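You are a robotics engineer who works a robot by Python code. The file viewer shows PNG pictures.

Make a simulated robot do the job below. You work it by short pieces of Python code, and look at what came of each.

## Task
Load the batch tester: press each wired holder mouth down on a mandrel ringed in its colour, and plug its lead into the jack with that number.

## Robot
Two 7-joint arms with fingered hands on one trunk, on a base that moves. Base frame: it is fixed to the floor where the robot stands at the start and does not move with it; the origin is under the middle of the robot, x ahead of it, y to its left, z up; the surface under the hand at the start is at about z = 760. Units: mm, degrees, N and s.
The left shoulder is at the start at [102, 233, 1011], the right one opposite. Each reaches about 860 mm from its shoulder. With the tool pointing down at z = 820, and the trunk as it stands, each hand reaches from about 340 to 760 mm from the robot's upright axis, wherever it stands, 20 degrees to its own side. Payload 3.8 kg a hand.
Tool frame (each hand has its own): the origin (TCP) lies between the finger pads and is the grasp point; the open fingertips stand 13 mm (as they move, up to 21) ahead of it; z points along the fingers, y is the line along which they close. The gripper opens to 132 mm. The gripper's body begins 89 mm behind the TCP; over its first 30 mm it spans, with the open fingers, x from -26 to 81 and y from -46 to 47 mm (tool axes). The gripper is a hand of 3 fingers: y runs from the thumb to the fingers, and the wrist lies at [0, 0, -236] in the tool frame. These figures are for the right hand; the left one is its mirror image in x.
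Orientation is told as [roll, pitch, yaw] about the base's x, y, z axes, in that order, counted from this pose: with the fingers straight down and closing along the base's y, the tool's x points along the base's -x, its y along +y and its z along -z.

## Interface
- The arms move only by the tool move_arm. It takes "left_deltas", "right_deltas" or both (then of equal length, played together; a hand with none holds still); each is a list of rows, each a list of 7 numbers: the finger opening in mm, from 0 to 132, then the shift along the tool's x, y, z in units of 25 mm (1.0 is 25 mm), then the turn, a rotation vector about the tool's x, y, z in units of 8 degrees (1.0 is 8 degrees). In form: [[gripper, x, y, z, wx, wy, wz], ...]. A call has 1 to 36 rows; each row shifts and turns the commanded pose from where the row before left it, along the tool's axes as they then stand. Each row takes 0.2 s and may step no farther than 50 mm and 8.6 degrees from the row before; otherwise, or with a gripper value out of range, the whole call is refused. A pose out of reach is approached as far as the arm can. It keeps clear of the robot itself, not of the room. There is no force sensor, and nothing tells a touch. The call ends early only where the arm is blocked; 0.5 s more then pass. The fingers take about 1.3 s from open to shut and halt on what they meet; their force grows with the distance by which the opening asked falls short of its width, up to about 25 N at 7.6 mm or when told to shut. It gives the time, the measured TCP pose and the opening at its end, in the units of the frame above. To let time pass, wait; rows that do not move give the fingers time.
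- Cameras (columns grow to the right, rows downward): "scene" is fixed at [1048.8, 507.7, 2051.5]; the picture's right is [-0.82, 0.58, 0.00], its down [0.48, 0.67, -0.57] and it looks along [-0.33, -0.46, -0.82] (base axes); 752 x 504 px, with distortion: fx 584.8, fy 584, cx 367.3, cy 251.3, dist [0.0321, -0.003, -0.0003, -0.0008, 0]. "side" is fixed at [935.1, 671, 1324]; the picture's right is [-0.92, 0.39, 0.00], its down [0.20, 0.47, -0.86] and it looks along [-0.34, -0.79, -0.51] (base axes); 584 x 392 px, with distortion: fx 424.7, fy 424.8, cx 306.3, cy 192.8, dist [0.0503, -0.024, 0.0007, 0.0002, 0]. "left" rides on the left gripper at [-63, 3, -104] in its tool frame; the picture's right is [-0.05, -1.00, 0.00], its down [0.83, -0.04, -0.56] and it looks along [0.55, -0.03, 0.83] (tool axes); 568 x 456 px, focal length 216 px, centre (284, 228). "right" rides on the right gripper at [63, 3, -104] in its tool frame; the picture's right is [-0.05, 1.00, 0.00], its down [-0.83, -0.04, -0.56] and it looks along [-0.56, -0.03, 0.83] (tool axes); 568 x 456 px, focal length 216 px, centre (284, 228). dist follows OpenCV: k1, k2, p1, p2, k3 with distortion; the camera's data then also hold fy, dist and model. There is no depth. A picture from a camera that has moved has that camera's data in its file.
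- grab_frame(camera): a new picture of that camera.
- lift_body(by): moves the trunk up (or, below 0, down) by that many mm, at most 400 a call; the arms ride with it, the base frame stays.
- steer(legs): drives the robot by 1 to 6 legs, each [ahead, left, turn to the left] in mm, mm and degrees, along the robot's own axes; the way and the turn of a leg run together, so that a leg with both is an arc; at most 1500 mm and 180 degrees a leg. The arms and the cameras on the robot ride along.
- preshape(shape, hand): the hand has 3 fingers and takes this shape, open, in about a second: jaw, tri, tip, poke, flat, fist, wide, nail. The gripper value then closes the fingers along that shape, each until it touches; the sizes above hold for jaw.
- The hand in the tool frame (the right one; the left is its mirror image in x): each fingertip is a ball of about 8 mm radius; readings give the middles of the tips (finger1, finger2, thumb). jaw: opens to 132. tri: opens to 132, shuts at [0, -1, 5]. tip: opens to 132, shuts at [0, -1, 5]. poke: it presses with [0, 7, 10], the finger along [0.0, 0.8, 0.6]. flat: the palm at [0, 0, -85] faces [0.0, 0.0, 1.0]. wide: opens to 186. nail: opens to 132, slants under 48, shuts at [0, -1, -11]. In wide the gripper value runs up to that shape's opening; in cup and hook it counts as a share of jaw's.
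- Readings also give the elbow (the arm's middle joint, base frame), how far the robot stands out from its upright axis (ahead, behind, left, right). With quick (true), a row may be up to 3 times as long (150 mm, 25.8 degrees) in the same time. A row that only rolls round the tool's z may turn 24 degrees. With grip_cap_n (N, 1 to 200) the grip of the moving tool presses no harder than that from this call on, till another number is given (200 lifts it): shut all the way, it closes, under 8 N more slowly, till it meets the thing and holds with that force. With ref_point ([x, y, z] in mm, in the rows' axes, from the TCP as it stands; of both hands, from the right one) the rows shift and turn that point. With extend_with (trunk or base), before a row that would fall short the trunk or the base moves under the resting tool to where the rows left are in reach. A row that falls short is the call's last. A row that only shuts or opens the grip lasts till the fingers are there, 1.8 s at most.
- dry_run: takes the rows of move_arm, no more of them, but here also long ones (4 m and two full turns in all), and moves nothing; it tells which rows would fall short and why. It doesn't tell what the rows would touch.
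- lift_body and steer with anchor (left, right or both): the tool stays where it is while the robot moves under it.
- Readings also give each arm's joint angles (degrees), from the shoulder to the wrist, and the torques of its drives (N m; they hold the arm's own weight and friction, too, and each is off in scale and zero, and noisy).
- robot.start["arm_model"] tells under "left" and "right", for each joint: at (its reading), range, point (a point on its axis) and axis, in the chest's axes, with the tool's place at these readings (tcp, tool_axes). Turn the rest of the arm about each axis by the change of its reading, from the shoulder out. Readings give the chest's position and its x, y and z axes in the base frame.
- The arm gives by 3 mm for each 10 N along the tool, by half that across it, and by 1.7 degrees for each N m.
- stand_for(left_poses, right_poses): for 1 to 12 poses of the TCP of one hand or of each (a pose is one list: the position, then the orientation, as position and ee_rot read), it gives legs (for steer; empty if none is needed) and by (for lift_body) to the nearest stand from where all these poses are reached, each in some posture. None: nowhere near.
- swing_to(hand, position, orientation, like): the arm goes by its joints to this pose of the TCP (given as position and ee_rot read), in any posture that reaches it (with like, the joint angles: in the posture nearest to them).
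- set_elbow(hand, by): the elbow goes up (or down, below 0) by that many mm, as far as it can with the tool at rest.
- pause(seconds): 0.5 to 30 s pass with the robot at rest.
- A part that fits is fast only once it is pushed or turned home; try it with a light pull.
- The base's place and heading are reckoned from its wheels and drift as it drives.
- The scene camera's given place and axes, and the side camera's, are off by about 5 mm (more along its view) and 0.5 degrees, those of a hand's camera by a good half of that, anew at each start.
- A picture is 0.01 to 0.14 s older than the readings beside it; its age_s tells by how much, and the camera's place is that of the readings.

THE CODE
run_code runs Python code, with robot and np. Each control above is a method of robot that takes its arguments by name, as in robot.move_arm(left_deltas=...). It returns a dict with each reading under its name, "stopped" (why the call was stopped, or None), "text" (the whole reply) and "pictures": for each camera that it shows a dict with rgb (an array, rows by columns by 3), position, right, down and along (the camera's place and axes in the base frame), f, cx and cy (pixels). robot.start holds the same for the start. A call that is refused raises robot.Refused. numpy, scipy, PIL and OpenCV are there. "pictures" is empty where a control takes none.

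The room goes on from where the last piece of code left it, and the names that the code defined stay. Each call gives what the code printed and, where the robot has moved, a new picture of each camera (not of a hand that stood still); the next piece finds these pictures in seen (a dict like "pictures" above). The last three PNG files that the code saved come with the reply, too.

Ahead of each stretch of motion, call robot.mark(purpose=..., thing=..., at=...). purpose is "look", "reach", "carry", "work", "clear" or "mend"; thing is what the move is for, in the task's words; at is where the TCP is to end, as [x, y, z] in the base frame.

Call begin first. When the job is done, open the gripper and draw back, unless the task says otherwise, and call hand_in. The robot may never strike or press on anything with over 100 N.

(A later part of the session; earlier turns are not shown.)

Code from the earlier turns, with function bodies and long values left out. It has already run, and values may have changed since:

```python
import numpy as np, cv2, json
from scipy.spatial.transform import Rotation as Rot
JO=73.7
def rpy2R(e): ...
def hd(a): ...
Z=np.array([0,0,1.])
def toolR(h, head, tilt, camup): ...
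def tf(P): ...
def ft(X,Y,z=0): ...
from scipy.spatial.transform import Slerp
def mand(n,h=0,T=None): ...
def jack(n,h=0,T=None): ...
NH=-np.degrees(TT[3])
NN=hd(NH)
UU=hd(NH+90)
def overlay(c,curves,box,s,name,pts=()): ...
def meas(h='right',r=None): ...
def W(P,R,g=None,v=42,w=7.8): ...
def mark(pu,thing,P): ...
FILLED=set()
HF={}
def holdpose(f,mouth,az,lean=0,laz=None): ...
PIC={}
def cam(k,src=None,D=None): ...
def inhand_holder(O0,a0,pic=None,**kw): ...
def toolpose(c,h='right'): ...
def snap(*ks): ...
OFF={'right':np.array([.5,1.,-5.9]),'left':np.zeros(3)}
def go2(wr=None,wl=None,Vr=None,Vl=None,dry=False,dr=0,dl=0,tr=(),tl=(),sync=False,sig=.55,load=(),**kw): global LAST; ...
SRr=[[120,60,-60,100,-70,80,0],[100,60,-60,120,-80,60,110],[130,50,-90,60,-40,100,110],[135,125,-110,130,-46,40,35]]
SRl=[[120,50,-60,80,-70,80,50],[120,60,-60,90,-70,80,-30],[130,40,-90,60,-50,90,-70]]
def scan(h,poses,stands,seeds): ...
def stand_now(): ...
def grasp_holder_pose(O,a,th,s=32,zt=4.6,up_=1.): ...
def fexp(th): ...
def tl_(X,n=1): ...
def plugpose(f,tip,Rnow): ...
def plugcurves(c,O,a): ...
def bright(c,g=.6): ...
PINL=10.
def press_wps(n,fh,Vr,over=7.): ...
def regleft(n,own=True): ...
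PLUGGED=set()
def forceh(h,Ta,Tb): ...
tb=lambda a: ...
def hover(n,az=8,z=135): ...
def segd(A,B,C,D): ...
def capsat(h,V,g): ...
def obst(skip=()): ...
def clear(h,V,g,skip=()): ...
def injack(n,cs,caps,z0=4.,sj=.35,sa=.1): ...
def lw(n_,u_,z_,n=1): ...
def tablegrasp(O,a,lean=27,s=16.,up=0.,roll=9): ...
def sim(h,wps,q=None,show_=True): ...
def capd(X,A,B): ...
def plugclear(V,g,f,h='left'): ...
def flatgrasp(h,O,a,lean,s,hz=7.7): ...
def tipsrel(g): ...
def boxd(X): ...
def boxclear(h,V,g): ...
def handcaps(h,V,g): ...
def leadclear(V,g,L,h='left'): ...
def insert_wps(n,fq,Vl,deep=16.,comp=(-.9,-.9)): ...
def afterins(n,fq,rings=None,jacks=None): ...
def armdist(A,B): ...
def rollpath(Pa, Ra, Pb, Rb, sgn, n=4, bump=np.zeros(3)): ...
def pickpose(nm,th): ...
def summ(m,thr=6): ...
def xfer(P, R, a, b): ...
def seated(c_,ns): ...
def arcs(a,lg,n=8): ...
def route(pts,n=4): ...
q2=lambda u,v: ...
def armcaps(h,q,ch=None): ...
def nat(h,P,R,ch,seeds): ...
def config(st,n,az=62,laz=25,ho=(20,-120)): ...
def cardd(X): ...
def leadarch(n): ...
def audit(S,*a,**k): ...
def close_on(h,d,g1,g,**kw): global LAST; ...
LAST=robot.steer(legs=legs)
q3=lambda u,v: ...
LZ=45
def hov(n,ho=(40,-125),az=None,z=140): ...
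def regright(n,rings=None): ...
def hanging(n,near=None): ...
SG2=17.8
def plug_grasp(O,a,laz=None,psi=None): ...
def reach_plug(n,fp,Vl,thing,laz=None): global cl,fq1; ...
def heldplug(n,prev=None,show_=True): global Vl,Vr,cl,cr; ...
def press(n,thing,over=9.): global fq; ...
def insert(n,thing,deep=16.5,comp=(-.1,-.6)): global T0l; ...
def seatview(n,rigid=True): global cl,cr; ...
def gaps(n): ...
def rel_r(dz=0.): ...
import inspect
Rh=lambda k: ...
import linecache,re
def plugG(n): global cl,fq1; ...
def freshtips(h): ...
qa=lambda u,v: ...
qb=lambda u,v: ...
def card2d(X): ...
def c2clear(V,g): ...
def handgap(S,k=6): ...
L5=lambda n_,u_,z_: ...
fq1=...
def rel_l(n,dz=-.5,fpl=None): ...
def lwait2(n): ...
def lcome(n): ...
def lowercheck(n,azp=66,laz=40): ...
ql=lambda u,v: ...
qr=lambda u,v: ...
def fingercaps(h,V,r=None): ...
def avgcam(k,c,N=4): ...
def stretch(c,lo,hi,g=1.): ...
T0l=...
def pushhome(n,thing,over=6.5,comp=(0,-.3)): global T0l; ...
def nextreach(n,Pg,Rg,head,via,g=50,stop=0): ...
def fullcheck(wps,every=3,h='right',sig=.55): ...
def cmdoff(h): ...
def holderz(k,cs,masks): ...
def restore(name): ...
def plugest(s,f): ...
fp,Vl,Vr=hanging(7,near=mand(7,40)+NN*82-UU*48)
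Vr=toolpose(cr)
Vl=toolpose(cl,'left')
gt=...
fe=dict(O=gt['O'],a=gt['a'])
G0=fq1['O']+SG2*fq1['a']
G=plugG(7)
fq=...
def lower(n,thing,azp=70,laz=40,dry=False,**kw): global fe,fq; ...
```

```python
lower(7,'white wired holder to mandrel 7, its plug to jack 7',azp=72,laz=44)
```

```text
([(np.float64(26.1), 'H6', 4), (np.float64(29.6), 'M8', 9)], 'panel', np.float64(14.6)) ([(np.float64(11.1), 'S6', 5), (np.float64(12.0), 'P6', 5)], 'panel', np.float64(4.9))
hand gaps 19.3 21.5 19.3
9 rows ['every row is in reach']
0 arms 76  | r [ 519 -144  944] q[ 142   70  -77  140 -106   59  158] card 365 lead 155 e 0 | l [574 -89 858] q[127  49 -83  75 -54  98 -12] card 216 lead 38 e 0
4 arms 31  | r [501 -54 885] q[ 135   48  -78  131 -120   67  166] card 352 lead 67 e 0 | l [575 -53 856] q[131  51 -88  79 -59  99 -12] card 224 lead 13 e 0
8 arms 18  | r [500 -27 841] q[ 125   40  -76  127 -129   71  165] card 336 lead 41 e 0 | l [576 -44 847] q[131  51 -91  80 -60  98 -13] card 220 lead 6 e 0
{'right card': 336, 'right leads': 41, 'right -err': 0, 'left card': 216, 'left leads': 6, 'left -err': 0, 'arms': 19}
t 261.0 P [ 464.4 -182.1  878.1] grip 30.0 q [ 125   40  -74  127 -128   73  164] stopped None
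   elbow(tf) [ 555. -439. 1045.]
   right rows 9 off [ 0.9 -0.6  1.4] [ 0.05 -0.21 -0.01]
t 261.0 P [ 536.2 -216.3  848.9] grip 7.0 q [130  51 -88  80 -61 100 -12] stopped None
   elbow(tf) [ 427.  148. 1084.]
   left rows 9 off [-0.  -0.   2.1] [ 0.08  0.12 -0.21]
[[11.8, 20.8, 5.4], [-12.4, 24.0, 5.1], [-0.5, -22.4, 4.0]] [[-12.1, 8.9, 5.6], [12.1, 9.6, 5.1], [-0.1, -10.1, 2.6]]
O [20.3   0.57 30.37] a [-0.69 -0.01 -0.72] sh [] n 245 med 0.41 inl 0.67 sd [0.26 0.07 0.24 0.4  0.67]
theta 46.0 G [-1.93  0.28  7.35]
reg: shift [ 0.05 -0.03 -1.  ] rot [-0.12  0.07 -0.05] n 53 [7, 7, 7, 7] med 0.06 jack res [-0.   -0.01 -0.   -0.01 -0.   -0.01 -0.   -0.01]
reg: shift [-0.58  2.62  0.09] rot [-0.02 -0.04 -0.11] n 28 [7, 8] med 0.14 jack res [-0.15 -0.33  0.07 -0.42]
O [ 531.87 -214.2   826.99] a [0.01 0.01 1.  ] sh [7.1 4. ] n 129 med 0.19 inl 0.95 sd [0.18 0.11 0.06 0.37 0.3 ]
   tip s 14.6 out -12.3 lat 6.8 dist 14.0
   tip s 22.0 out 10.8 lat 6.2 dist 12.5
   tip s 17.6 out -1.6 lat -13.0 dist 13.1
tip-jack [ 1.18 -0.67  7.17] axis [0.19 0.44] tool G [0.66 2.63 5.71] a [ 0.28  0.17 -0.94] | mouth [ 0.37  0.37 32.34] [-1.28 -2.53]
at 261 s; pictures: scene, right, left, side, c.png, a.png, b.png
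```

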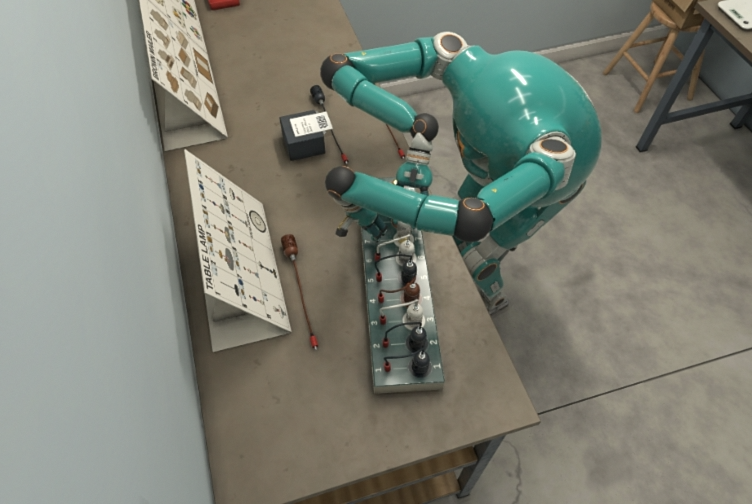

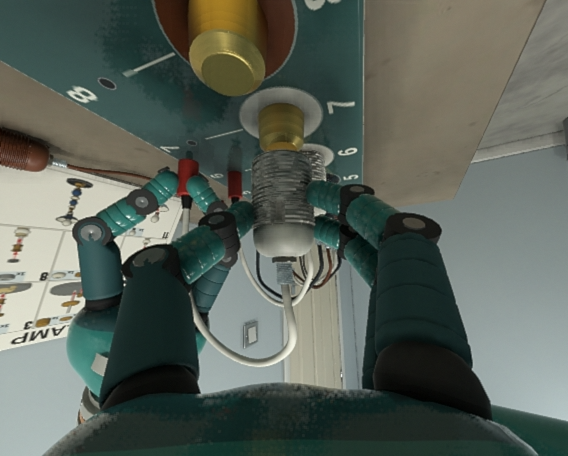

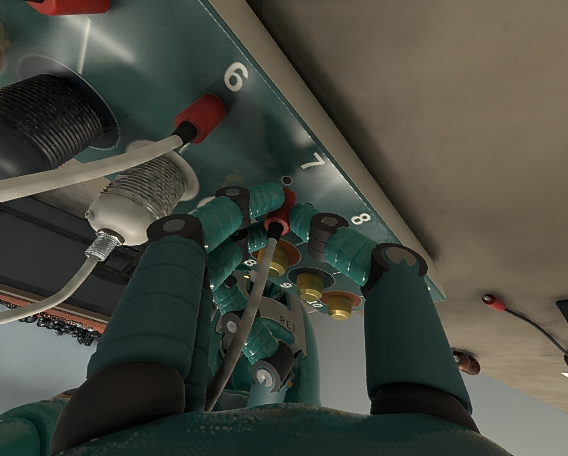

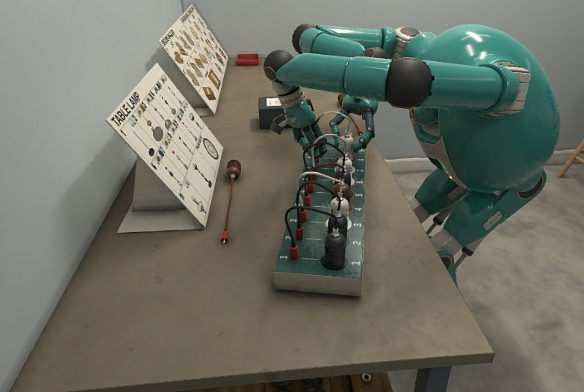

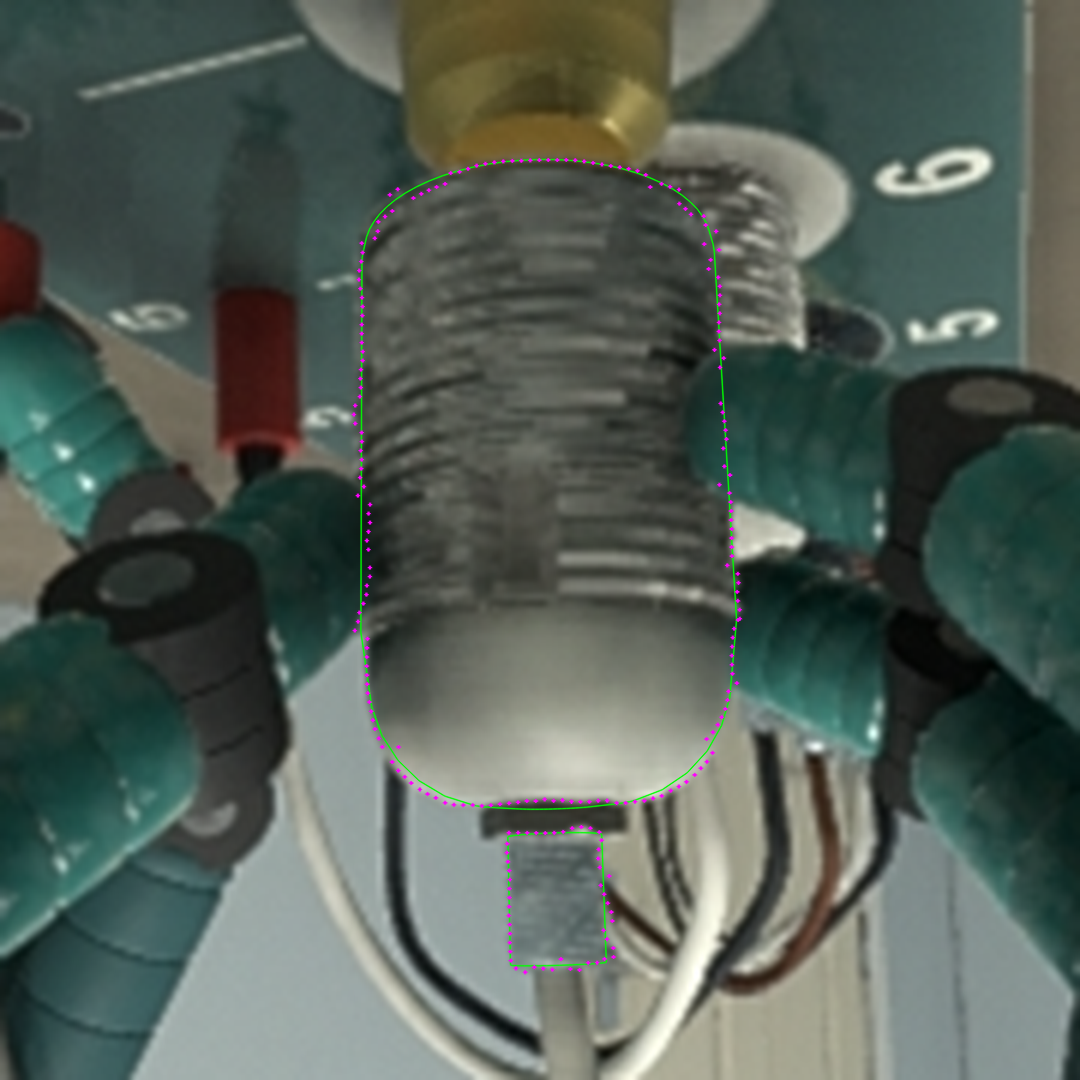

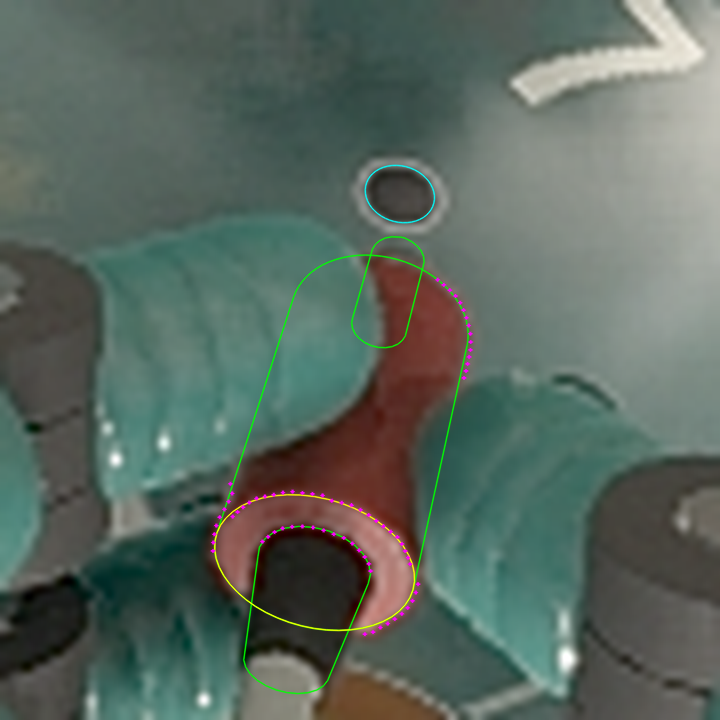

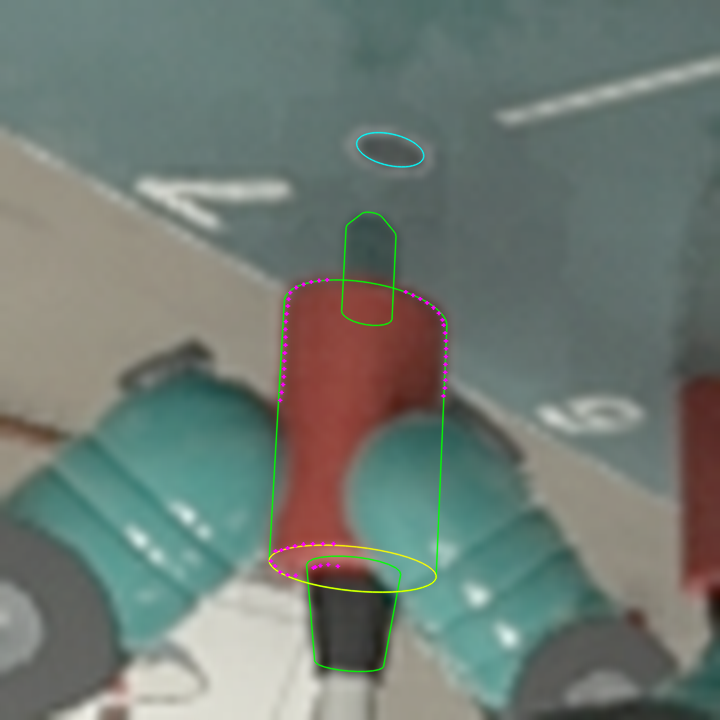

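```python
wr=press_wps(7,fe,Vr,over=9.); S=go2(wr,None,Vr,None,dry=True); audit(S,every=0)
if S['ok']: press(7,'white wired holder onto mandrel 7')
```

```text
9 rows ['every row is in reach']
{'right card': 323, 'right leads': 40, 'right -err': 0, 'arms': 15}
t 263.1 P [ 463.9 -181.2  842.1] grip 31.6 q [ 114   36  -71  125 -133   76  159] stopped None
   elbow(tf) [ 558. -434.  992.]
   right rows 9 off [-1.4  0.2  5. ] [ 0.4  -0.44  0.  ]
t 263.1 P [ 535.4 -216.6  844. ] grip 7.0 q [129  51 -88  81 -62  98 -12] stopped None
   elbow(tf) [ 425.  151. 1083.]
   left rows 9 off [ 0.1 -1.3 -1.7] [-0.08  0.03  0.07]
force [ -1.87   0.01 -13.02] [[12.0, 20.9, 4.2], [-12.4, 24.0, 5.1], [-0.1, -23.2, 3.1]] [[-12.1, 8.9, 5.6], [12.1, 9.6, 5.1], [-0.1, -10.1, 2.6]]
reg: shift [-0.17  0.37 -0.41] rot [ 0.05  0.03 -0.1 ] n 54 [7, 7, 7, 7] med 0.055 jack res [-0.01 -0.02 -0.01 -0.02 -0.01 -0.02 -0.01 -0.02]
reg: shift [-1.99  0.74 -0.07] rot [-0.05 -0.03  0.02] n 37 [7, 8] med 0.155 jack res [-0.12 -0.43 -0.02 -0.97]
O [ 530.44 -212.42  823.34] a [ 0.02 -0.    1.  ] sh [7.1 4. ] n 118 med 0.19 inl 0.95 sd [0.23 0.12 0.08 0.46 0.35]
   tip s 14.4 out -12.1 lat 6.7 dist 13.9
   tip s 21.5 out 11.0 lat 6.3 dist 12.7
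   tip s 17.4 out -1.4 lat -13.0 dist 13.1
tip-jack [-1.08  0.14  3.52] axis [0.86 0.4 ] tool G [0.54 2.67 5.38] a [ 0.27  0.16 -0.95] | mouth [-0.61 -0.15 -3.24] [-0.29 -0.55]
holder mouth above panel [-0.25 -0.05  0.09] [-0.32 -0.29] 186 0.4
at 263 s; pictures: scene, right, left, side, a.png, b.png, c.png
```

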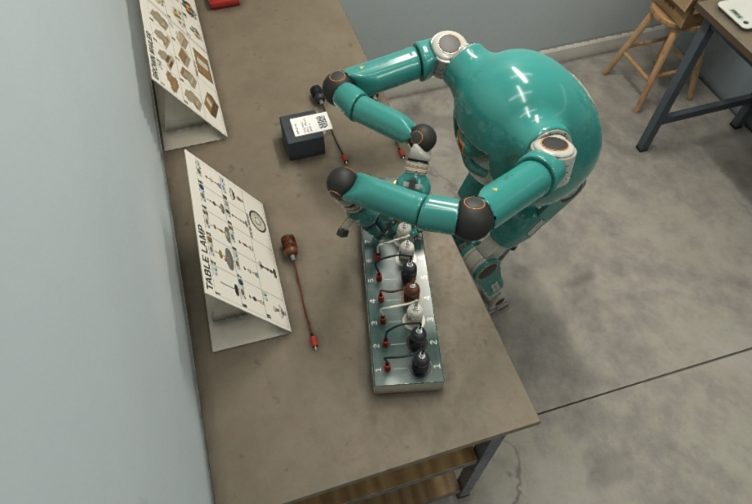

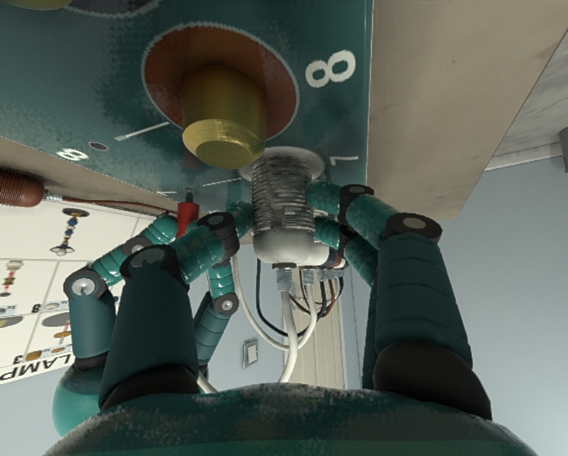

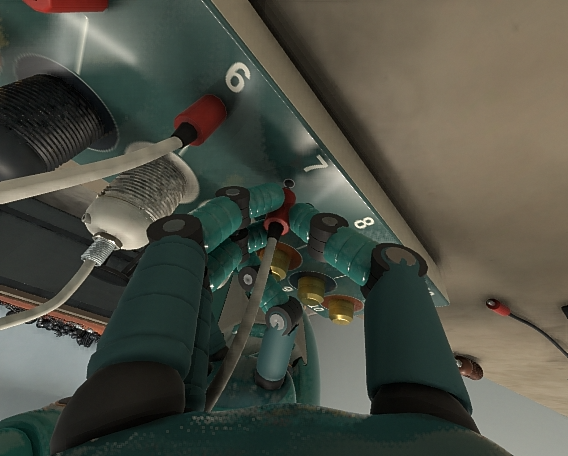

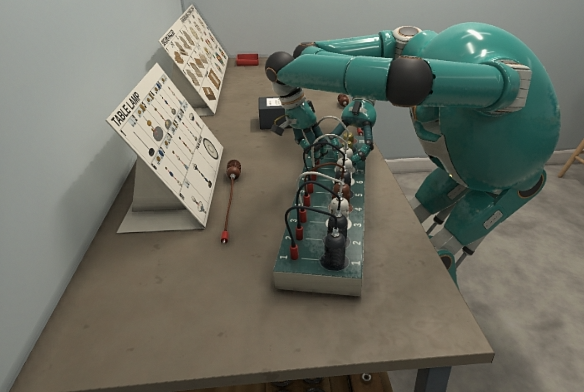

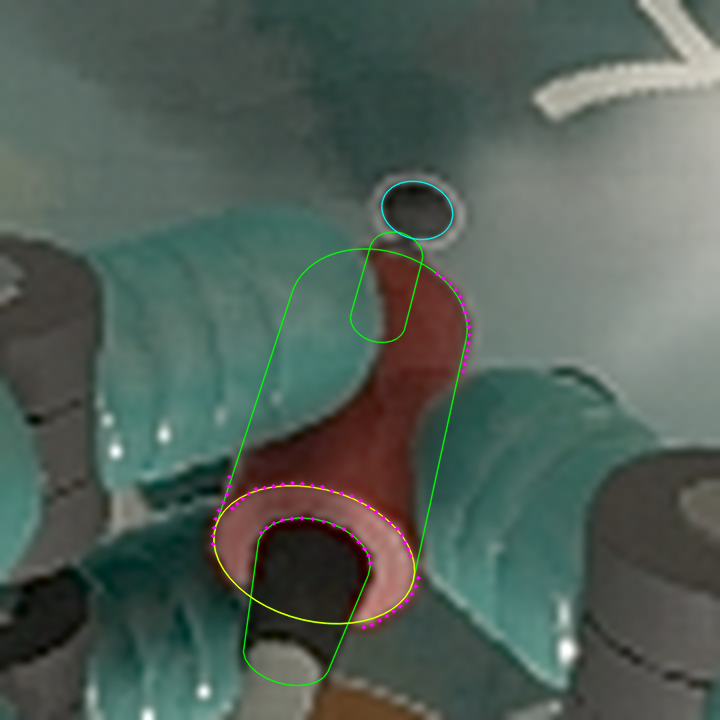

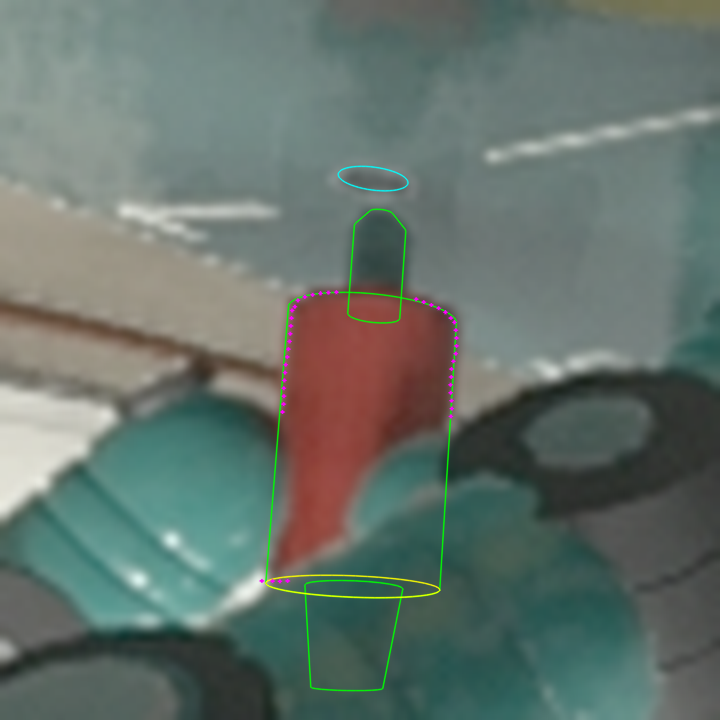

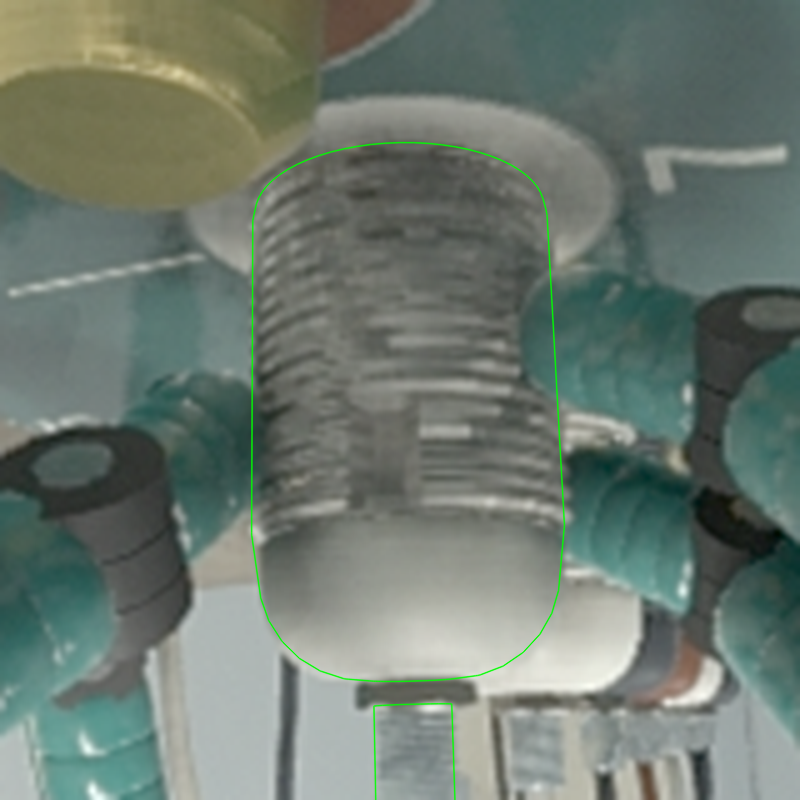

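```python
FILLED.add(7)
def enter(n,thing,d=3.2,bias=(0,0)):
    global fq,T0l
    P1,R1=plugpose(fq,jack(n,1.5)+NN*bias[0]+UU*bias[1],Vl[1]); wl=[W(P1,R1,v=2.5,w=1.6),W(P1-Z*(1.5+d),R1,v=3)]
    T0l=LAST['left_joint torques']; mark('work',thing,P1-Z*11.5); S=go2(None,wl,None,Vl); print('force',forceh('left',T0l,LAST['left_joint torques']),LAST['left_fingertips']); fq=heldplug(n,fq)
    t=tl_(Vl[0]+Vl[1]@(fq['O']-PINL*fq['a']),n)-np.array([JO,0,0]); return t
t=enter(7,'plug into jack 7')
if t[2]<-1.3 and np.hypot(*t[:2])<1.3: r7=pushhome(7,'plug into jack 7',comp=(0,-.3))
```

```text
t 264.1 P [ 535.8 -217.5  837.7] grip 6.9 q [129  51 -88  82 -63  97 -11] stopped None
   elbow(tf) [ 423.  149. 1083.]
   left rows 4 off [ 0.1 -0.3  0.4] [ 0.09 -0.1  -0.02]
force [-1.4  -1.36 -4.15] [[-12.1, 8.9, 5.6], [12.1, 9.6, 5.1], [-0.1, -10.1, 2.6]]
reg: shift [-0.3   0.6  -0.62] rot [-0.11  0.16 -0.09] n 59 [] med 0.075 jack res []
reg: shift [-1.96  0.74 -0.15] rot [-0.02 -0.02  0.02] n 37 [7, 8] med 0.135 jack res [-0.15 -1.14 -0.01 -0.85]
O [ 531.93 -212.79  817.93] a [-0.01 -0.01  1.  ] sh [7.1 4. ] n 118 med 0.17 inl 0.94 sd [0.2  0.11 0.08 0.41 0.32]
   tip s 14.4 out -12.3 lat 6.6 dist 14.0
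   tip s 21.8 out 10.7 lat 6.1 dist 12.4
   tip s 17.7 out -1.7 lat -13.2 dist 13.3
tip-jack [ 0.57  0.8  -1.89] axis [-0.14 -0.9 ] tool G [0.75 2.8  5.67] a [ 0.28  0.16 -0.95] | mouth [-0.64 -0.03 -3.39] [-0.31 -0.56]
t 265.4 P [ 536.2 -217.9  830.8] grip 7.1 q [128  52 -88  82 -63  96 -12] stopped None
   elbow(tf) [ 426.  153. 1077.]
   left rows 6 off [1.2 0.  7.7] [ 0.04 -0.35  0.16]
force [ -0.94  -3.69 -13.34] [[-12.1, 8.9, 5.6], [12.1, 9.6, 5.1], [-0.4, -8.5, 2.1]]
reg: shift [ 0.21  1.06 -0.23] rot [-0.06  0.1  -0.08] n 61 [] med 0.08 jack res []
rigid tip [  0.73   0.26 -10.3 ] [-0.17 -0.31]
reg: shift [-2.05  0.68 -0.11] rot [-0.01 -0.06  0.03] n 36 [8] med 0.16 jack res [-0.01 -0.96]
O [ 531.69 -212.85  810.23] a [-0.   -0.01  1.  ] sh [7.1 4. ] n 112 med 0.22 inl 0.91 sd [0.3  0.13 0.11 0.55 0.55]
  front [0.37 0.47 0.41] rim [ 0.41  0.29 25.6 ] axis [ 0.09 -0.39]
at 265 s; pictures: scene, left, side, a.png, b.png
```

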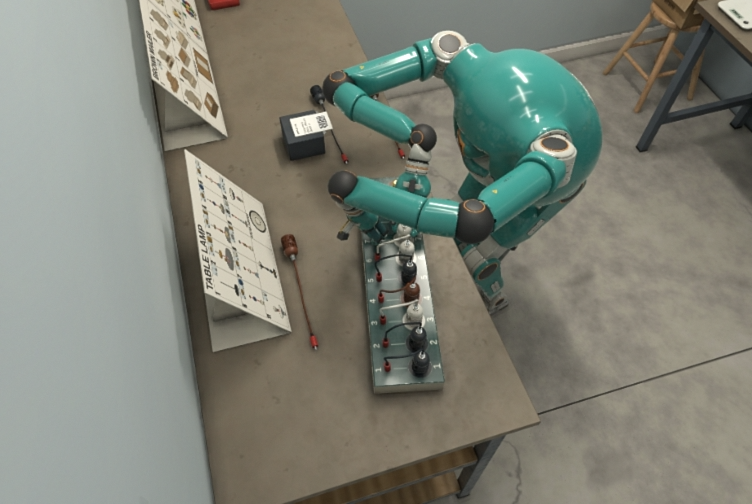

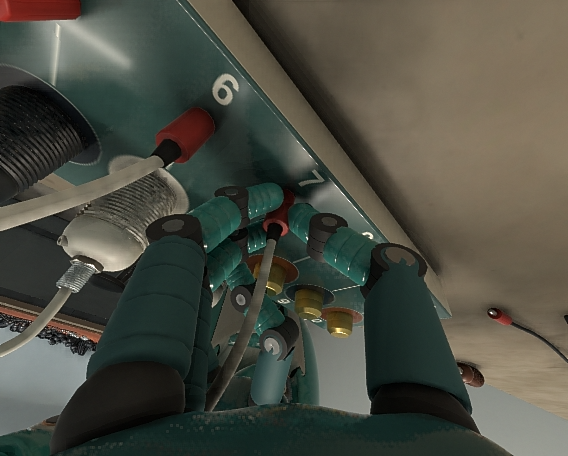

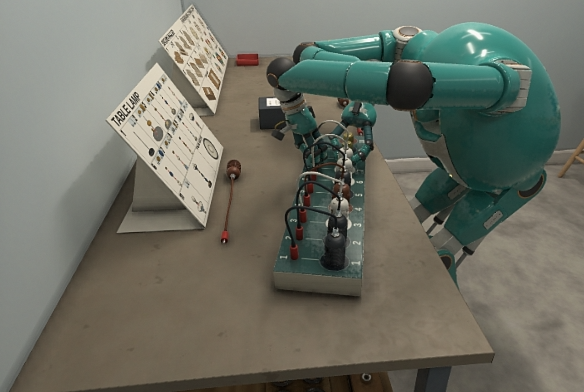

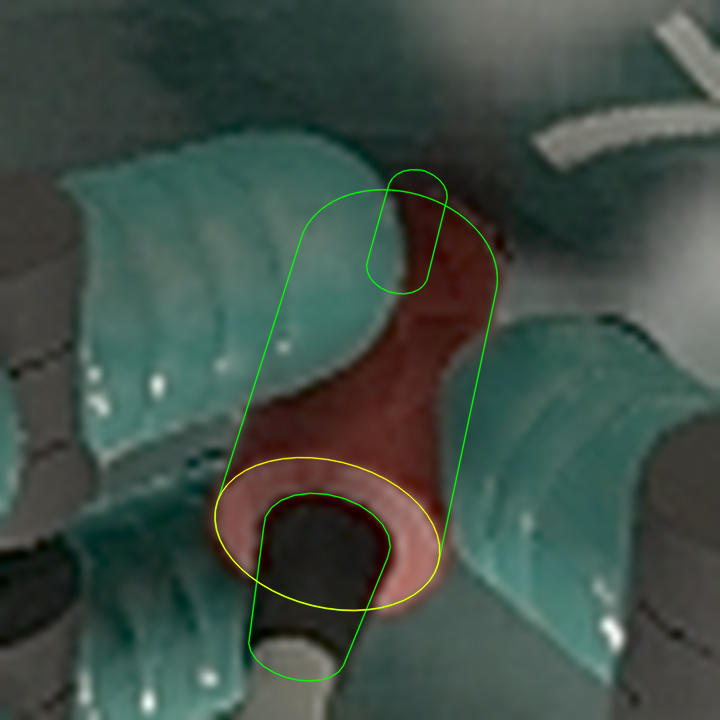

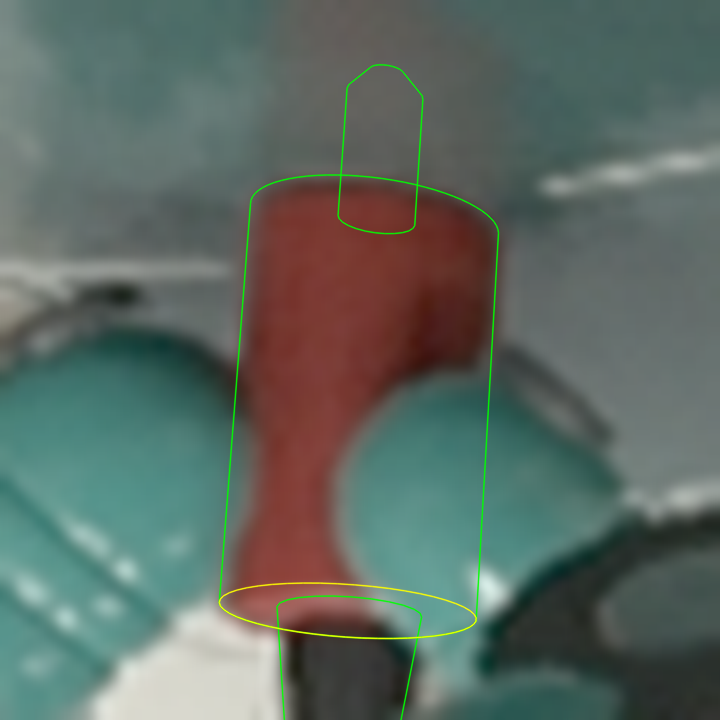

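```python
PLUGGED.add(7); HF.pop('W3',None)
print(LAST['text'][:1800])
fe_=fexp(42); PB,RB=pickpose('B2',42)
Xs=(110,125,140); Ys=(-120,-80,-40,0,40,80); Hs=(-15,-8,0,8,15)
st=[(X,Y,h) for X in Xs for Y in Ys for h in Hs]
o=scan('right',[(PB,RB),(PB+Z*46,RB),holdpose(fe_,ft(765,-130,900),tb(88),72,tb(88))],st,SRr).min(1).reshape(len(Xs),len(Ys),len(Hs))
for i,X in enumerate(Xs): print('X',X,'rows Y',Ys,'cols h',Hs); print(o[i].round().astype(int))
```

```text
time: 265.4
left_position: [522.8, -206.3, 830.8]
left_ee_rot: [9.3, 15.8, 15.2]
left_gripper_width: 7.1
left_shape: jaw
left_fingertips: [[-12.1, 8.9, 5.6], [12.1, 9.6, 5.1], [-0.4, -8.5, 2.1]]
left_joint angles: [128.0, 51.5, -88.3, 81.6, -63.3, 96.5, -11.8]
left_joint torques: [10.32, -0.12, 3.53, 0.14, 0.27, -1.5, -0.02]
left_elbow: [442.2, 29.7, 1077.2]
right_position: [451.0, -168.4, 842.0]
right_ee_rot: [-1.0, -44.5, 41.4]
right_gripper_width: 32.0
right_shape: jaw
right_fingertips: [[12.0, 20.9, 4.2], [-11.7, 23.3, 5.6], [-0.1, -23.2, 3.1]]
right_joint angles: [114.4, 36.2, -71.3, 125.4, -132.9, 76.3, 159.1]
right_joint torques: [7.7, 1.45, 0.23, 0.21, 1.48, 0.2, -0.01]
right_elbow: [382.3, -569.4, 992.2]
left joints allow a turn about the tool's z of: [160.0, -210.0]
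trunk travel left (down, up): [-304.0, 177.0]
robot x, y, heading: [1.2, -245.5, -7.7]
stands out: [648.0, 289.0, 404.0, 333.0]
chest position: [49.9, -253.6, 1007.4]
chest axes: [[0.8401, -0.1122, -0.5308], [0.1325, 0.9912, 0.0001], [0.5261, -0.0704, 0.8475]]
X 110 rows Y (-120, -80, -40, 0, 40, 80) cols h (-15, -8, 0, 8, 15)
[[-32 -26 -19 -11  -4]
 [-28 -21 -13  -6   6]
 [-23 -17  -9  -1  10]
 [-19 -13  -5  10  11]
 [-16  -9  -1  13  12]
 [-13  -6  11  13  11]]
X 125 rows Y (-120, -80, -40, 0, 40, 80) cols h (-15, -8, 0, 8, 15)
[[-30 -23 -16  -8  -1]
 [-25 -18 -10  -3   8]
 [-20 -14  -6   8  10]
 [-17 -10  -2  11  11]
 [-13  -6  11  13  11]
 [-10  -3  14  13  11]]
X 140 rows Y (-120, -80, -40, 0, 40, 80) cols h (-15, -8, 0, 8, 15)
[[-27 -21 -13  -5   5]
 [-22 -15  -8   3   9]
 [-17 -11  -4   9  10]
 [-13  -7   9  11  11]
 [-10  -3  10  13  11]
 [ -7  12  14  13  10]]
at 265 s; pictures: none, as the robot has not moved
```

```python
fe_=fexp(43)
PK,RK,hK=grasp_holder_pose(HF['K4']['O'],HF['K4']['a'],42); P3,R3=pickpose('B3',42)
fq_=dict(fq)
def rposes(az): return [holdpose(fe_,mand(n,140)+NN*45-UU*122,NH+az) for n in (8,10)]+[holdpose(fe_,mand(n,0),NH+az) for n in (8,10)]
lp=[plug_grasp(mand(n,28)+NN*85-UU*50,Z,45) for n in (8,10)]+[plugpose(fq,jack(n,-10),toolR('left',NH+180+42,16,False)) for n in (8,10)]+[(mand(n,145)+NN*120+UU*12,toolR('left',NH+180+45,12,False)) for n in (8,10)]
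Xs=(60,90,120); Ys=(-120,-80,-40,0,40,80); Hs=(-45,-38,-30,-22,-15,-8)
st=[(X,Y,h) for X in Xs for Y in Ys for h in Hs]; sh=(len(Xs),len(Ys),len(Hs))
oP=scan('right',[(PK,RK),(P3,R3),(PK+Z*46,RK),(P3+Z*46,R3)],st,SRr).min(1).reshape(sh)
oR=scan('right',rposes(64),st,SRr).min(1).reshape(sh); oL=scan('left',lp,st,SRl).min(1).reshape(sh)
for i,X in enumerate(Xs):
    print('X',X,'rows Y',Ys,'cols h',Hs,' picks | place | left')
    for j in range(len(Ys)): print(Ys[j],oP[i,j].round().astype(int),oR[i,j].round().astype(int),oL[i,j].round().astype(int))
```

```text
X 60 rows Y (-120, -80, -40, 0, 40, 80) cols h (-45, -38, -30, -22, -15, -8)  picks | place | left
-120 [24 21 18 15 11  9] [24 22 14  7  1 -6] [17 14 17 19 21 21]
-80 [15 24 21 17 14 13] [28 22 14  7  1 -5] [14 16 19 21 22 22]
-40 [-3 27 23 20 18 18] [30 23 15  8  2 -3] [16 18 21 22 22 21]
0 [-8 19 27 24 22 24] [32 25 17 10  4  1] [18 20 22 23 22 16]
40 [-12  -5  31  28  27  30] [35 27 20 12  6  1] [20 22 23 22 17 -4]
80 [-17 -10  -1  33  32  30] [36 29 21 13  7  1] [ 21  23  23  18  -4 -10]
X 90 rows Y (-120, -80, -40, 0, 40, 80) cols h (-45, -38, -30, -22, -15, -8)  picks | place | left
-120 [22 20 17 13  9  4] [  9   8   8   1  -4 -11] [16 15 18 20 22 22]
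-80 [24 22 18 15 12  8] [ 16  15   8   1  -5 -13] [16 17 20 22 23 23]
-40 [27 24 22 18 17 13] [23 16  9  2 -3 -4] [17 19 22 23 23 22]
0 [11 29 25 22 22 19] [25 18 11  4 -1 -5] [19 21 23 24 23 21]
40 [-6 30 29 27 27 25] [28 21 14  6  1 -5] [21 23 25 23 22 12]
80 [-11  -3  34  32  33  25] [29 22 14  7  1 -3] [22 24 24 22  9 -6]
X 120 rows Y (-120, -80, -40, 0, 40, 80) cols h (-45, -38, -30, -22, -15, -8)  picks | place | left
-120 [21 19 15  9  3  1] [ -5  -6  -6  -6 -11 -18] [10 14 19 21 23 23]
-80 [23 20 17 12  7  3] [  3   2   2  -5 -11 -22] [12 17 21 23 24 23]
-40 [26 23 20 17 12  8] [ 13  10   3  -3 -12 -10] [16 21 23 25 23 22]
0 [29 26 23 22 18 14] [ 19  12   5  -1  -5 -12] [20 23 25 24 22 21]
40 [25 31 28 27 24 19] [ 21  15   7   1  -5 -13] [22 24 25 23 22 20]
80 [-5 34 33 32 31 19] [22 16  8  1 -4 -4] [24 25 24 22 21 -2]
at 265 s; pictures: none, as the robot has not moved
```

```python
SB=np.array([128.,20.,5.]); S3=np.array([70.,10.,-31.]); s0=stand_now(); print(s0)
fe_keep=fe; fe=fexp(43)
for n in (8,10):
    for az in (56,64): print(n,az,config(tuple(S3),n,az=az,laz=42,ho=(45,-122)))
fe=fe_keep
PB,RB=pickpose('B2',42); Tr=xfer(PB+Z*150+hd(tb(180))*15+hd(tb(90))*10,RB,SB,s0); print(tf(Tr[0]))
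Tl=(ft(612,55,1025),toolR('left',NH+180+LZ+12,3,False))
for h in ('right','left'): c_=cmdoff(h); print(h,OFF[h],c_); OFF[h]=c_
R0=meas()[1]; Rh=lambda k:Slerp([0,1],Rot.from_matrix(np.stack([R0,Tr[1]])))(k).as_matrix()
wr=rel_r(-.5)+[W(ft(545,-215,950),Rh(.3),50,v=42,w=7.5),W(Tr[0],Tr[1],50,v=42,w=7.8)]
wl=rel_l(7)+[W(*Tl,32,v=30)]
S=go2(wr,wl,dry=True); qs=audit(S,every=3,skip=(7,)); print(handgap(S),[clear('left',s[:2],s[2],(7,))[0][0][:2] for s in S['left'][:8]],[clear('right',s[:2],s[2],(7,))[0][0][:2] for s in S['right'][:8]])
```

```text
[  94.48 -247.59   10.72]
8 56 [(172, 127, 0, 0, [130, 71, -71, 118, -73, 49, 95], [124, 68, -83, 88, -51, 80, 14]), (95, 116, 0, 0, [113, 48, -70, 129, -119, 54, 131], [127, 71, -89, 100, -58, 84, 25])]
8 64 [(172, 128, 0, 0, [128, 70, -70, 113, -64, 51, 79], [123, 73, -82, 96, -52, 75, 23]), (88, 117, 0, 0, [120, 51, -79, 126, -108, 41, 119], [127, 71, -89, 100, -58, 84, 25])]
10 56 [(172, 127, 0, 0, [124, 86, -70, 112, -56, 54, 68], [127, 48, -84, 71, -51, 80, 17]), (95, 117, 0, 0, [117, 73, -81, 133, -102, 36, 111], [130, 50, -89, 83, -57, 84, 29])]
10 64 [(172, 128, 0, 0, [123, 83, -70, 106, -49, 58, 56], [126, 53, -83, 81, -54, 74, 29]), (88, 118, 0, 0, [118, 73, -82, 128, -85, 34, 89], [130, 50, -89, 83, -57, 84, 29])]
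[ 748.75 -305.82  933.42]
right [ 1.42 -0.18 -4.99] [ 0.3  -0.81 -6.47]
left [-1.21 -0.   -7.7 ] [-0.59  0.35 -7.56]
24 rows ['left hand would fall short: row 11, 12, 13, 14, 15, 16, 17, 18, 19 (row 11: joint 6 at its end (1 is at the shoulder); short by 7.0 mm and 7.0 degrees; no clear posture reaches the last pose from here; it does with the base 200.0 mm ahead and 0.0 to the left; with extend_with the robot looks for a place from which the rows are in reach)', 'right hand would fall short: row 17, 18, 19, 20, 21, 22, 23, 24 (row 17: joint 6 at its end (1 is at the shoulder); short by 3.0 mm and 1.0 degrees; no clear posture reaches the last pose from here; it does with the base 71.0 mm ahead and 71.0 to the left; it does with the tool turned by [1.0, -13.0, 27.0] degrees about the base axes; with extend_with the robot looks for a place from which the rows are in reach)']
0 arms -11  | r [497 -33 838] q[  81   49  -64  123 -161   18  105] card 303 lead 60 e 0 | l [576 -45 825] q[ 140   33 -106   90  -82  104   45] card 227 lead 39 e 0
3 arms -5  | r [495 -57 854] q[  79   53  -59  128 -152   19   98] card 307 lead 76 e 0 | l [577 -43 835] q[ 142   33 -108   90  -80  104   44] card 226 lead 37 e 0
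6 arms 33  | r [ 505 -108  882] q[  84   62  -52  139 -137   38  104] card 321 lead 120 e 0 | l [598 -32 868] q[ 145   39 -106   88  -78  101   32] card 228 lead 15 e 0
9 arms 68  | r [ 520 -148  908] q[ 100   65  -50  139 -114   62  114] card 316 lead 155 e 0 | l [602 -31 889] q[143  50 -98  88 -72  95  11] card 240 lead 4 e 0
12 arms 106  | r [ 535 -189  934] q[116  64 -51 130 -93  82 119] card 313 lead 184 e 0 | l [607 -31 911] q[138  56 -91  80 -62  95 -12] card 244 lead -5 e 0
15 arms 129  | r [ 573 -227  948] q[126  59 -59 112 -81  99 111] card 287 lead 205 e 0 | l [617 -21 969] q[142  55 -89  71 -58 101 -18] card 265 lead 26 e 0
18 arms 171  | r [ 647 -260  942] q[133  50 -73  86 -82 112  85] card 219 lead 225 e 0 | l [ 612   48 1020] q[148  63 -91  72 -61 105 -16] card 298 lead 59 e 0
21 arms 145  | r [ 721 -293  936] q[ 142   36 -100   57  -83  114   53] card 150 lead 239 e 0 | l [ 612   55 1025] q[149  64 -92  72 -62 105 -16] card 301 lead 63 e 0
23 arms 145  | r [ 749 -306  933] q[ 141   27 -110   42  -84  114   39] card 125 lead 233 e 0 | l [ 612   55 1025] q[149  64 -92  72 -62 105 -16] card 301 lead 63 e 0
{'right card': 126, 'right leads': 57, 'right -err': 0, 'left card': 224, 'left leads': -5, 'left -err': 0, 'arms': -11}
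[np.float64(-21.6), np.float64(-21.3), np.float64(-20.1), np.float64(-18.0), np.float64(-0.3), np.float64(19.5)] [(np.float64(32.2), 'P6'), (np.float64(32.3), 'P6'), (np.float64(33.6), 'P6'), (np.float64(33.3), 'P6'), (np.float64(28.5), 'S6'), (np.float64(27.2), 'S6'), (np.float64(29.5), 'S6'), (np.float64(32.5), 'S6')] [(np.float64(-11.8), 'M9'), (np.float64(-9.7), 'M9'), (np.float64(-10.8), 'M9'), (np.float64(-7.2), 'M9'), (np.float64(-0.3), 'M8'), (np.float64(7.3), 'M8'), (np.float64(17.6), 'M9'), (np.float64(27.6), 'M9')]
at 265 s; pictures: scene, side
```

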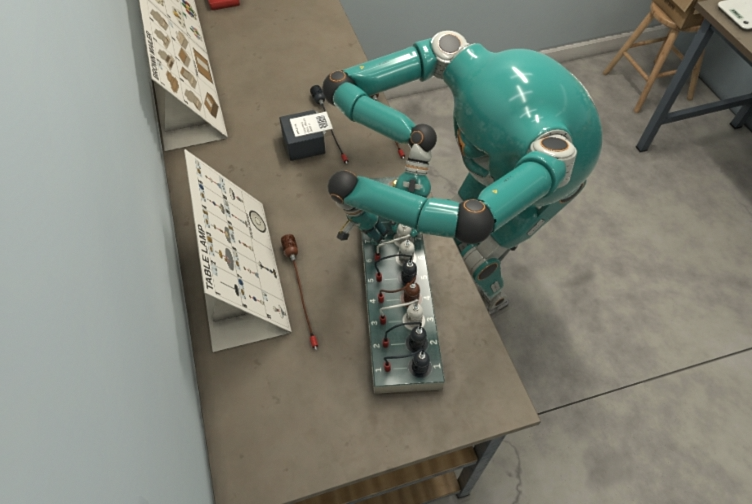

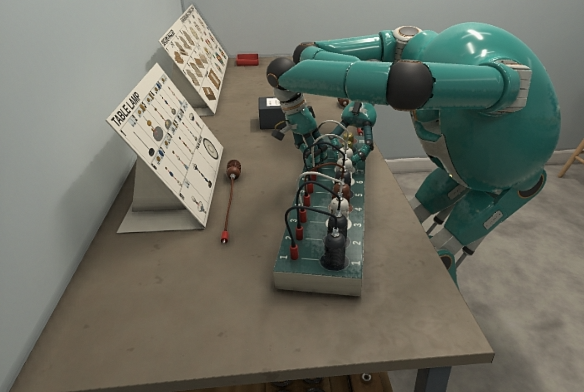

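```python
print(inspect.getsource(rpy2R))
keys=sorted([k for k in linecache.cache if str(k).startswith('code')],key=lambda k:int(re.sub(r'\D','',k) or 0))
import dis,types
def gl(co):
    s={i.argval for i in dis.get_instructions(co) if i.opname=='LOAD_GLOBAL'}
    for c_ in co.co_consts:
        if isinstance(c_,types.CodeType): s|=gl(c_)
    return s
roots=['go2','audit','lower','press','enter','pushhome','reach_plug','plugG','heldplug','hanging','lying','inhand_holder','close_on','route','redrift','scan','config','rel_l','rel_r','lcome','hov','hp','seatview','injack','holderz','grasp_holder_pose','pickpose','testercurves','overlay','show','cmdoff','freshtips','handgap','lowercheck','nextreach','mark','xfer','seated']
used={}; todo=list(roots); done=set()
while todo:
    nm=todo.pop()
    if nm in done: continue
    done.add(nm); fn=globals().get(nm)
    if isinstance(fn,types.FunctionType) and fn.__code__.co_filename.startswith('code'):
        for g_ in gl(fn.__code__): used.setdefault(g_,set()).add(nm); todo.append(g_)
asg={}
for k in keys:
    try: co=compile(''.join(linecache.cache[k][2]),k,'exec')
    except Exception: continue
    for i in dis.get_instructions(co):
        if i.opname in('STORE_NAME','STORE_GLOBAL'): asg.setdefault(i.argval,[]).append(int(k[4:]))
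print({v:(sorted(set(asg[v]))[:2],sorted(set(asg[v]))[-3:],sorted(used[v])[:3]) for v in used if v in asg and max(asg[v])>=143 and min(asg[v])<143})
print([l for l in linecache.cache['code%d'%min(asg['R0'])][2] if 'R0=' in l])
```

```text
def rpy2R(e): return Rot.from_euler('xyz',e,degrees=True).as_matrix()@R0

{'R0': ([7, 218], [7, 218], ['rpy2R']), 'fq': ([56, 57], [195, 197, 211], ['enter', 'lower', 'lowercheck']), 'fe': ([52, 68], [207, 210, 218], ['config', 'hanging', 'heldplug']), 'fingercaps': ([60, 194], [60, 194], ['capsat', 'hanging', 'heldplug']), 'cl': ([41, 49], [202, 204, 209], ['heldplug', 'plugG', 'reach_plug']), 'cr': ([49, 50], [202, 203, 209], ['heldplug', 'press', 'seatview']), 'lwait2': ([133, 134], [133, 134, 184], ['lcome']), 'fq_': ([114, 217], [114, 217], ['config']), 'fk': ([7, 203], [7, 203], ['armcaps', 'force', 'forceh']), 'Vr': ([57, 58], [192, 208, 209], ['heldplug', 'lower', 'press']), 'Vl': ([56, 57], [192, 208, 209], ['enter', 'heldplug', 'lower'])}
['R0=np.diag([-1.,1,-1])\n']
at 265 s; pictures: none, as the robot has not moved
```

```python
R0=np.diag([-1.,1,-1])
def blend(Ra,Rb): return lambda k:Slerp([0,1],Rot.from_matrix(np.stack([Ra,Rb])))(k).as_matrix()
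for h in ('right','left'): c_=cmdoff(h); print(h,OFF[h],c_); OFF[h]=(OFF[h]+c_)/2
Tr=xfer(PB+Z*140+hd(tb(180))*50-hd(tb(90))*20,pickpose('B2',32)[1],SB,s0); print(tf(Tr[0])); Rh=blend(meas()[1],Tr[1])
wr=rel_r(-.5)+[W(ft(545,-215,950),Rh(.3),50,v=42,w=7.5),W(Tr[0],Tr[1],50,v=42,w=7.8)]
wl=rel_l(7)+[W(*Tl,32,v=30)]
S=go2(wr,wl,dry=True); qs=audit(S,every=3,skip=(7,)); print(handgap(S),[clear('left',s[:2],s[2],(7,))[0][0][:2] for s in S['left'][:8]],[clear('right',s[:2],s[2],(7,))[0][0][:2] for s in S['right'][:8]])
```

```text
right [ 0.3  -0.81 -6.47] [ 0.3  -0.81 -6.47]
left [-0.59  0.35 -7.56] [-0.59  0.35 -7.56]
[ 716.92 -339.16  923.42]
18 rows ['every row is in reach']
0 arms 14  | r [497 -33 837] q[ 113   36  -71  125 -134   77  159] card 324 lead 47 e 0 | l [576 -45 825] q[128  51 -89  82 -63  96 -12] card 212 lead 7 e 0
3 arms 28  | r [489 -45 864] q[ 113   37  -66  128 -130   82  158] card 328 lead 57 e 0 | l [578 -42 835] q[129  52 -90  81 -62  96 -12] card 215 lead 1 e 0
6 arms 73  | r [ 505 -122  915] q[ 117   49  -55  131 -107   85  144] card 331 lead 120 e 0 | l [604 -31 894] q[134  54 -88  77 -61  98 -17] card 231 lead -7 e 0
9 arms 133  | r [ 555 -220  947] q[121  62 -52 120 -84  94 117] card 303 lead 205 e 0 | l [617 -22 968] q[141  55 -87  71 -59 102 -17] card 264 lead 26 e 0
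12 arms 218  | r [ 623 -271  938] q[127  58 -64  99 -81 108  91] card 238 lead 238 e 0 | l [ 612   48 1020] q[147  63 -89  72 -62 105 -15] card 298 lead 59 e 0
15 arms 196  | r [ 691 -321  927] q[136  50 -85  77 -85 114  64] card 174 lead 271 e 0 | l [ 612   55 1025] q[148  64 -90  72 -62 106 -15] card 301 lead 63 e 0
17 arms 194  | r [ 717 -339  923] q[139  46 -96  69 -86 114  53] card 154 lead 271 e 0 | l [ 612   55 1025] q[148  64 -91  72 -62 105 -15] card 301 lead 63 e 0
{'right card': 154, 'right leads': 47, 'right -err': 0, 'left card': 212, 'left leads': -11, 'left -err': 0, 'arms': 15}
[np.float64(19.8), np.float64(20.4), np.float64(19.0), np.float64(34.4), np.float64(58.9), np.float64(84.5)] [(np.float64(15.1), 'P6'), (np.float64(14.8), 'P6'), (np.float64(11.1), 'S6'), (np.float64(8.1), 'S6'), (np.float64(10.1), 'S6'), (np.float64(17.2), 'S6'), (np.float64(38.2), 'S6'), (np.float64(64.4), 'S6')] [(np.float64(23.3), 'M8'), (np.float64(24.0), 'H6'), (np.float64(28.4), 'H6'), (np.float64(35.6), 'M8'), (np.float64(45.9), 'M8'), (np.float64(50.3), 'M8'), (np.float64(64.1), 'M9'), (np.float64(74.4), 'M9')]
at 265 s; pictures: scene, side
```

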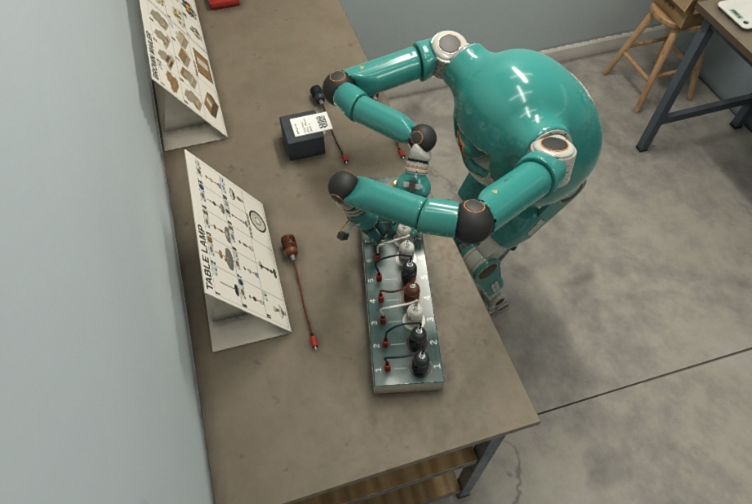

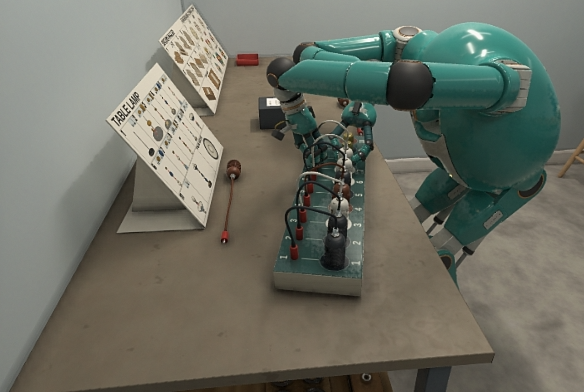

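```python
Tr=xfer(PB+Z*135+hd(tb(180))*50-hd(tb(90))*20,pickpose('B2',27)[1],SB,s0); Rh=blend(meas()[1],Tr[1])
wr=rel_r(-.5)+[W(ft(545,-215,950),Rh(.3),50,v=42,w=7.5),W(Tr[0],Tr[1],50,v=42,w=7.8)]
S=go2(wr,wl,dry=True)
if S['ok']:
    mark('clear','wired holder 7 and its plug',Tr[0]); S=go2(wr,wl)
    snap(); cl=regleft(8); sd=cam('side'); f5=injack(7,[cl,sd,cam('scene')],fingercaps('left',toolpose(cl,'left')),z0=1.)
    overlay(bright(sd,.8),sum([plugcurves(sd,jack(k),Z)[:1] for k in (5,6,7)],[]),(275,125,365,215),10,'a.png')
    legs=route([SB],4)
```

```text
18 rows ['every row is in reach']
t 269.5 P [ 581.3 -538.   919. ] grip 49.8 q [ 143   48 -102   70  -78  107   52] stopped None
   elbow(tf) [ 529. -468. 1140.]
   right rows 18 off [0.5 2.1 0.6] [-0.22  0.79  0.02]
t 269.5 P [ 601.5 -132.8 1024.2] grip 32.1 q [144  63 -84  71 -66 108 -14] stopped None
   elbow(tf) [ 369.  183. 1159.]
   left rows 18 off [ 1.5 -0.2 -0.8] [-0.18  0.36 -0.11]
reg: shift [ 3.07 -1.47 -0.42] rot [-0.32 -0.75 -0.17] n 67 [] med 0.365 jack res []
O [ 531.12 -212.98  811.87] a [0.01 0.07 1.  ] sh [7.1 4. ] n 35 med 0.14 inl 0.97 sd [0.27 0.36 1.86 2.28 1.25]
  front [-0.06  0.07  2.04] rim [-0.7   1.59 27.19] axis [-1.45  3.45]
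[ 100. -180.    9.] table dist 261 R [ 720. -285.  919.] Relb [ 530. -411. 1140.] L [ 627.  109. 1024.] Lelb [ 386.  243. 1159.]
[ 108. -113.    8.] table dist 253 R [ 725. -234.  919.] Relb [ 531. -355. 1140.] L [ 641.  163. 1024.] Lelb [ 404.  303. 1159.]
[117. -47.   6.] table dist 244 R [ 731. -182.  919.] Relb [ 534. -298. 1140.] L [ 657.  217. 1024.] Lelb [ 424.  362. 1159.]
[128.  20.   5.] table dist 233 R [ 738. -131.  919.] Relb [ 539. -242. 1140.] L [ 675.  270. 1024.] Lelb [ 445.  421. 1159.]
[[69.8366633716145, 260.594035583082, -5.7240630886807935]]
at 269 s; pictures: scene, right, left, side, a.png
```

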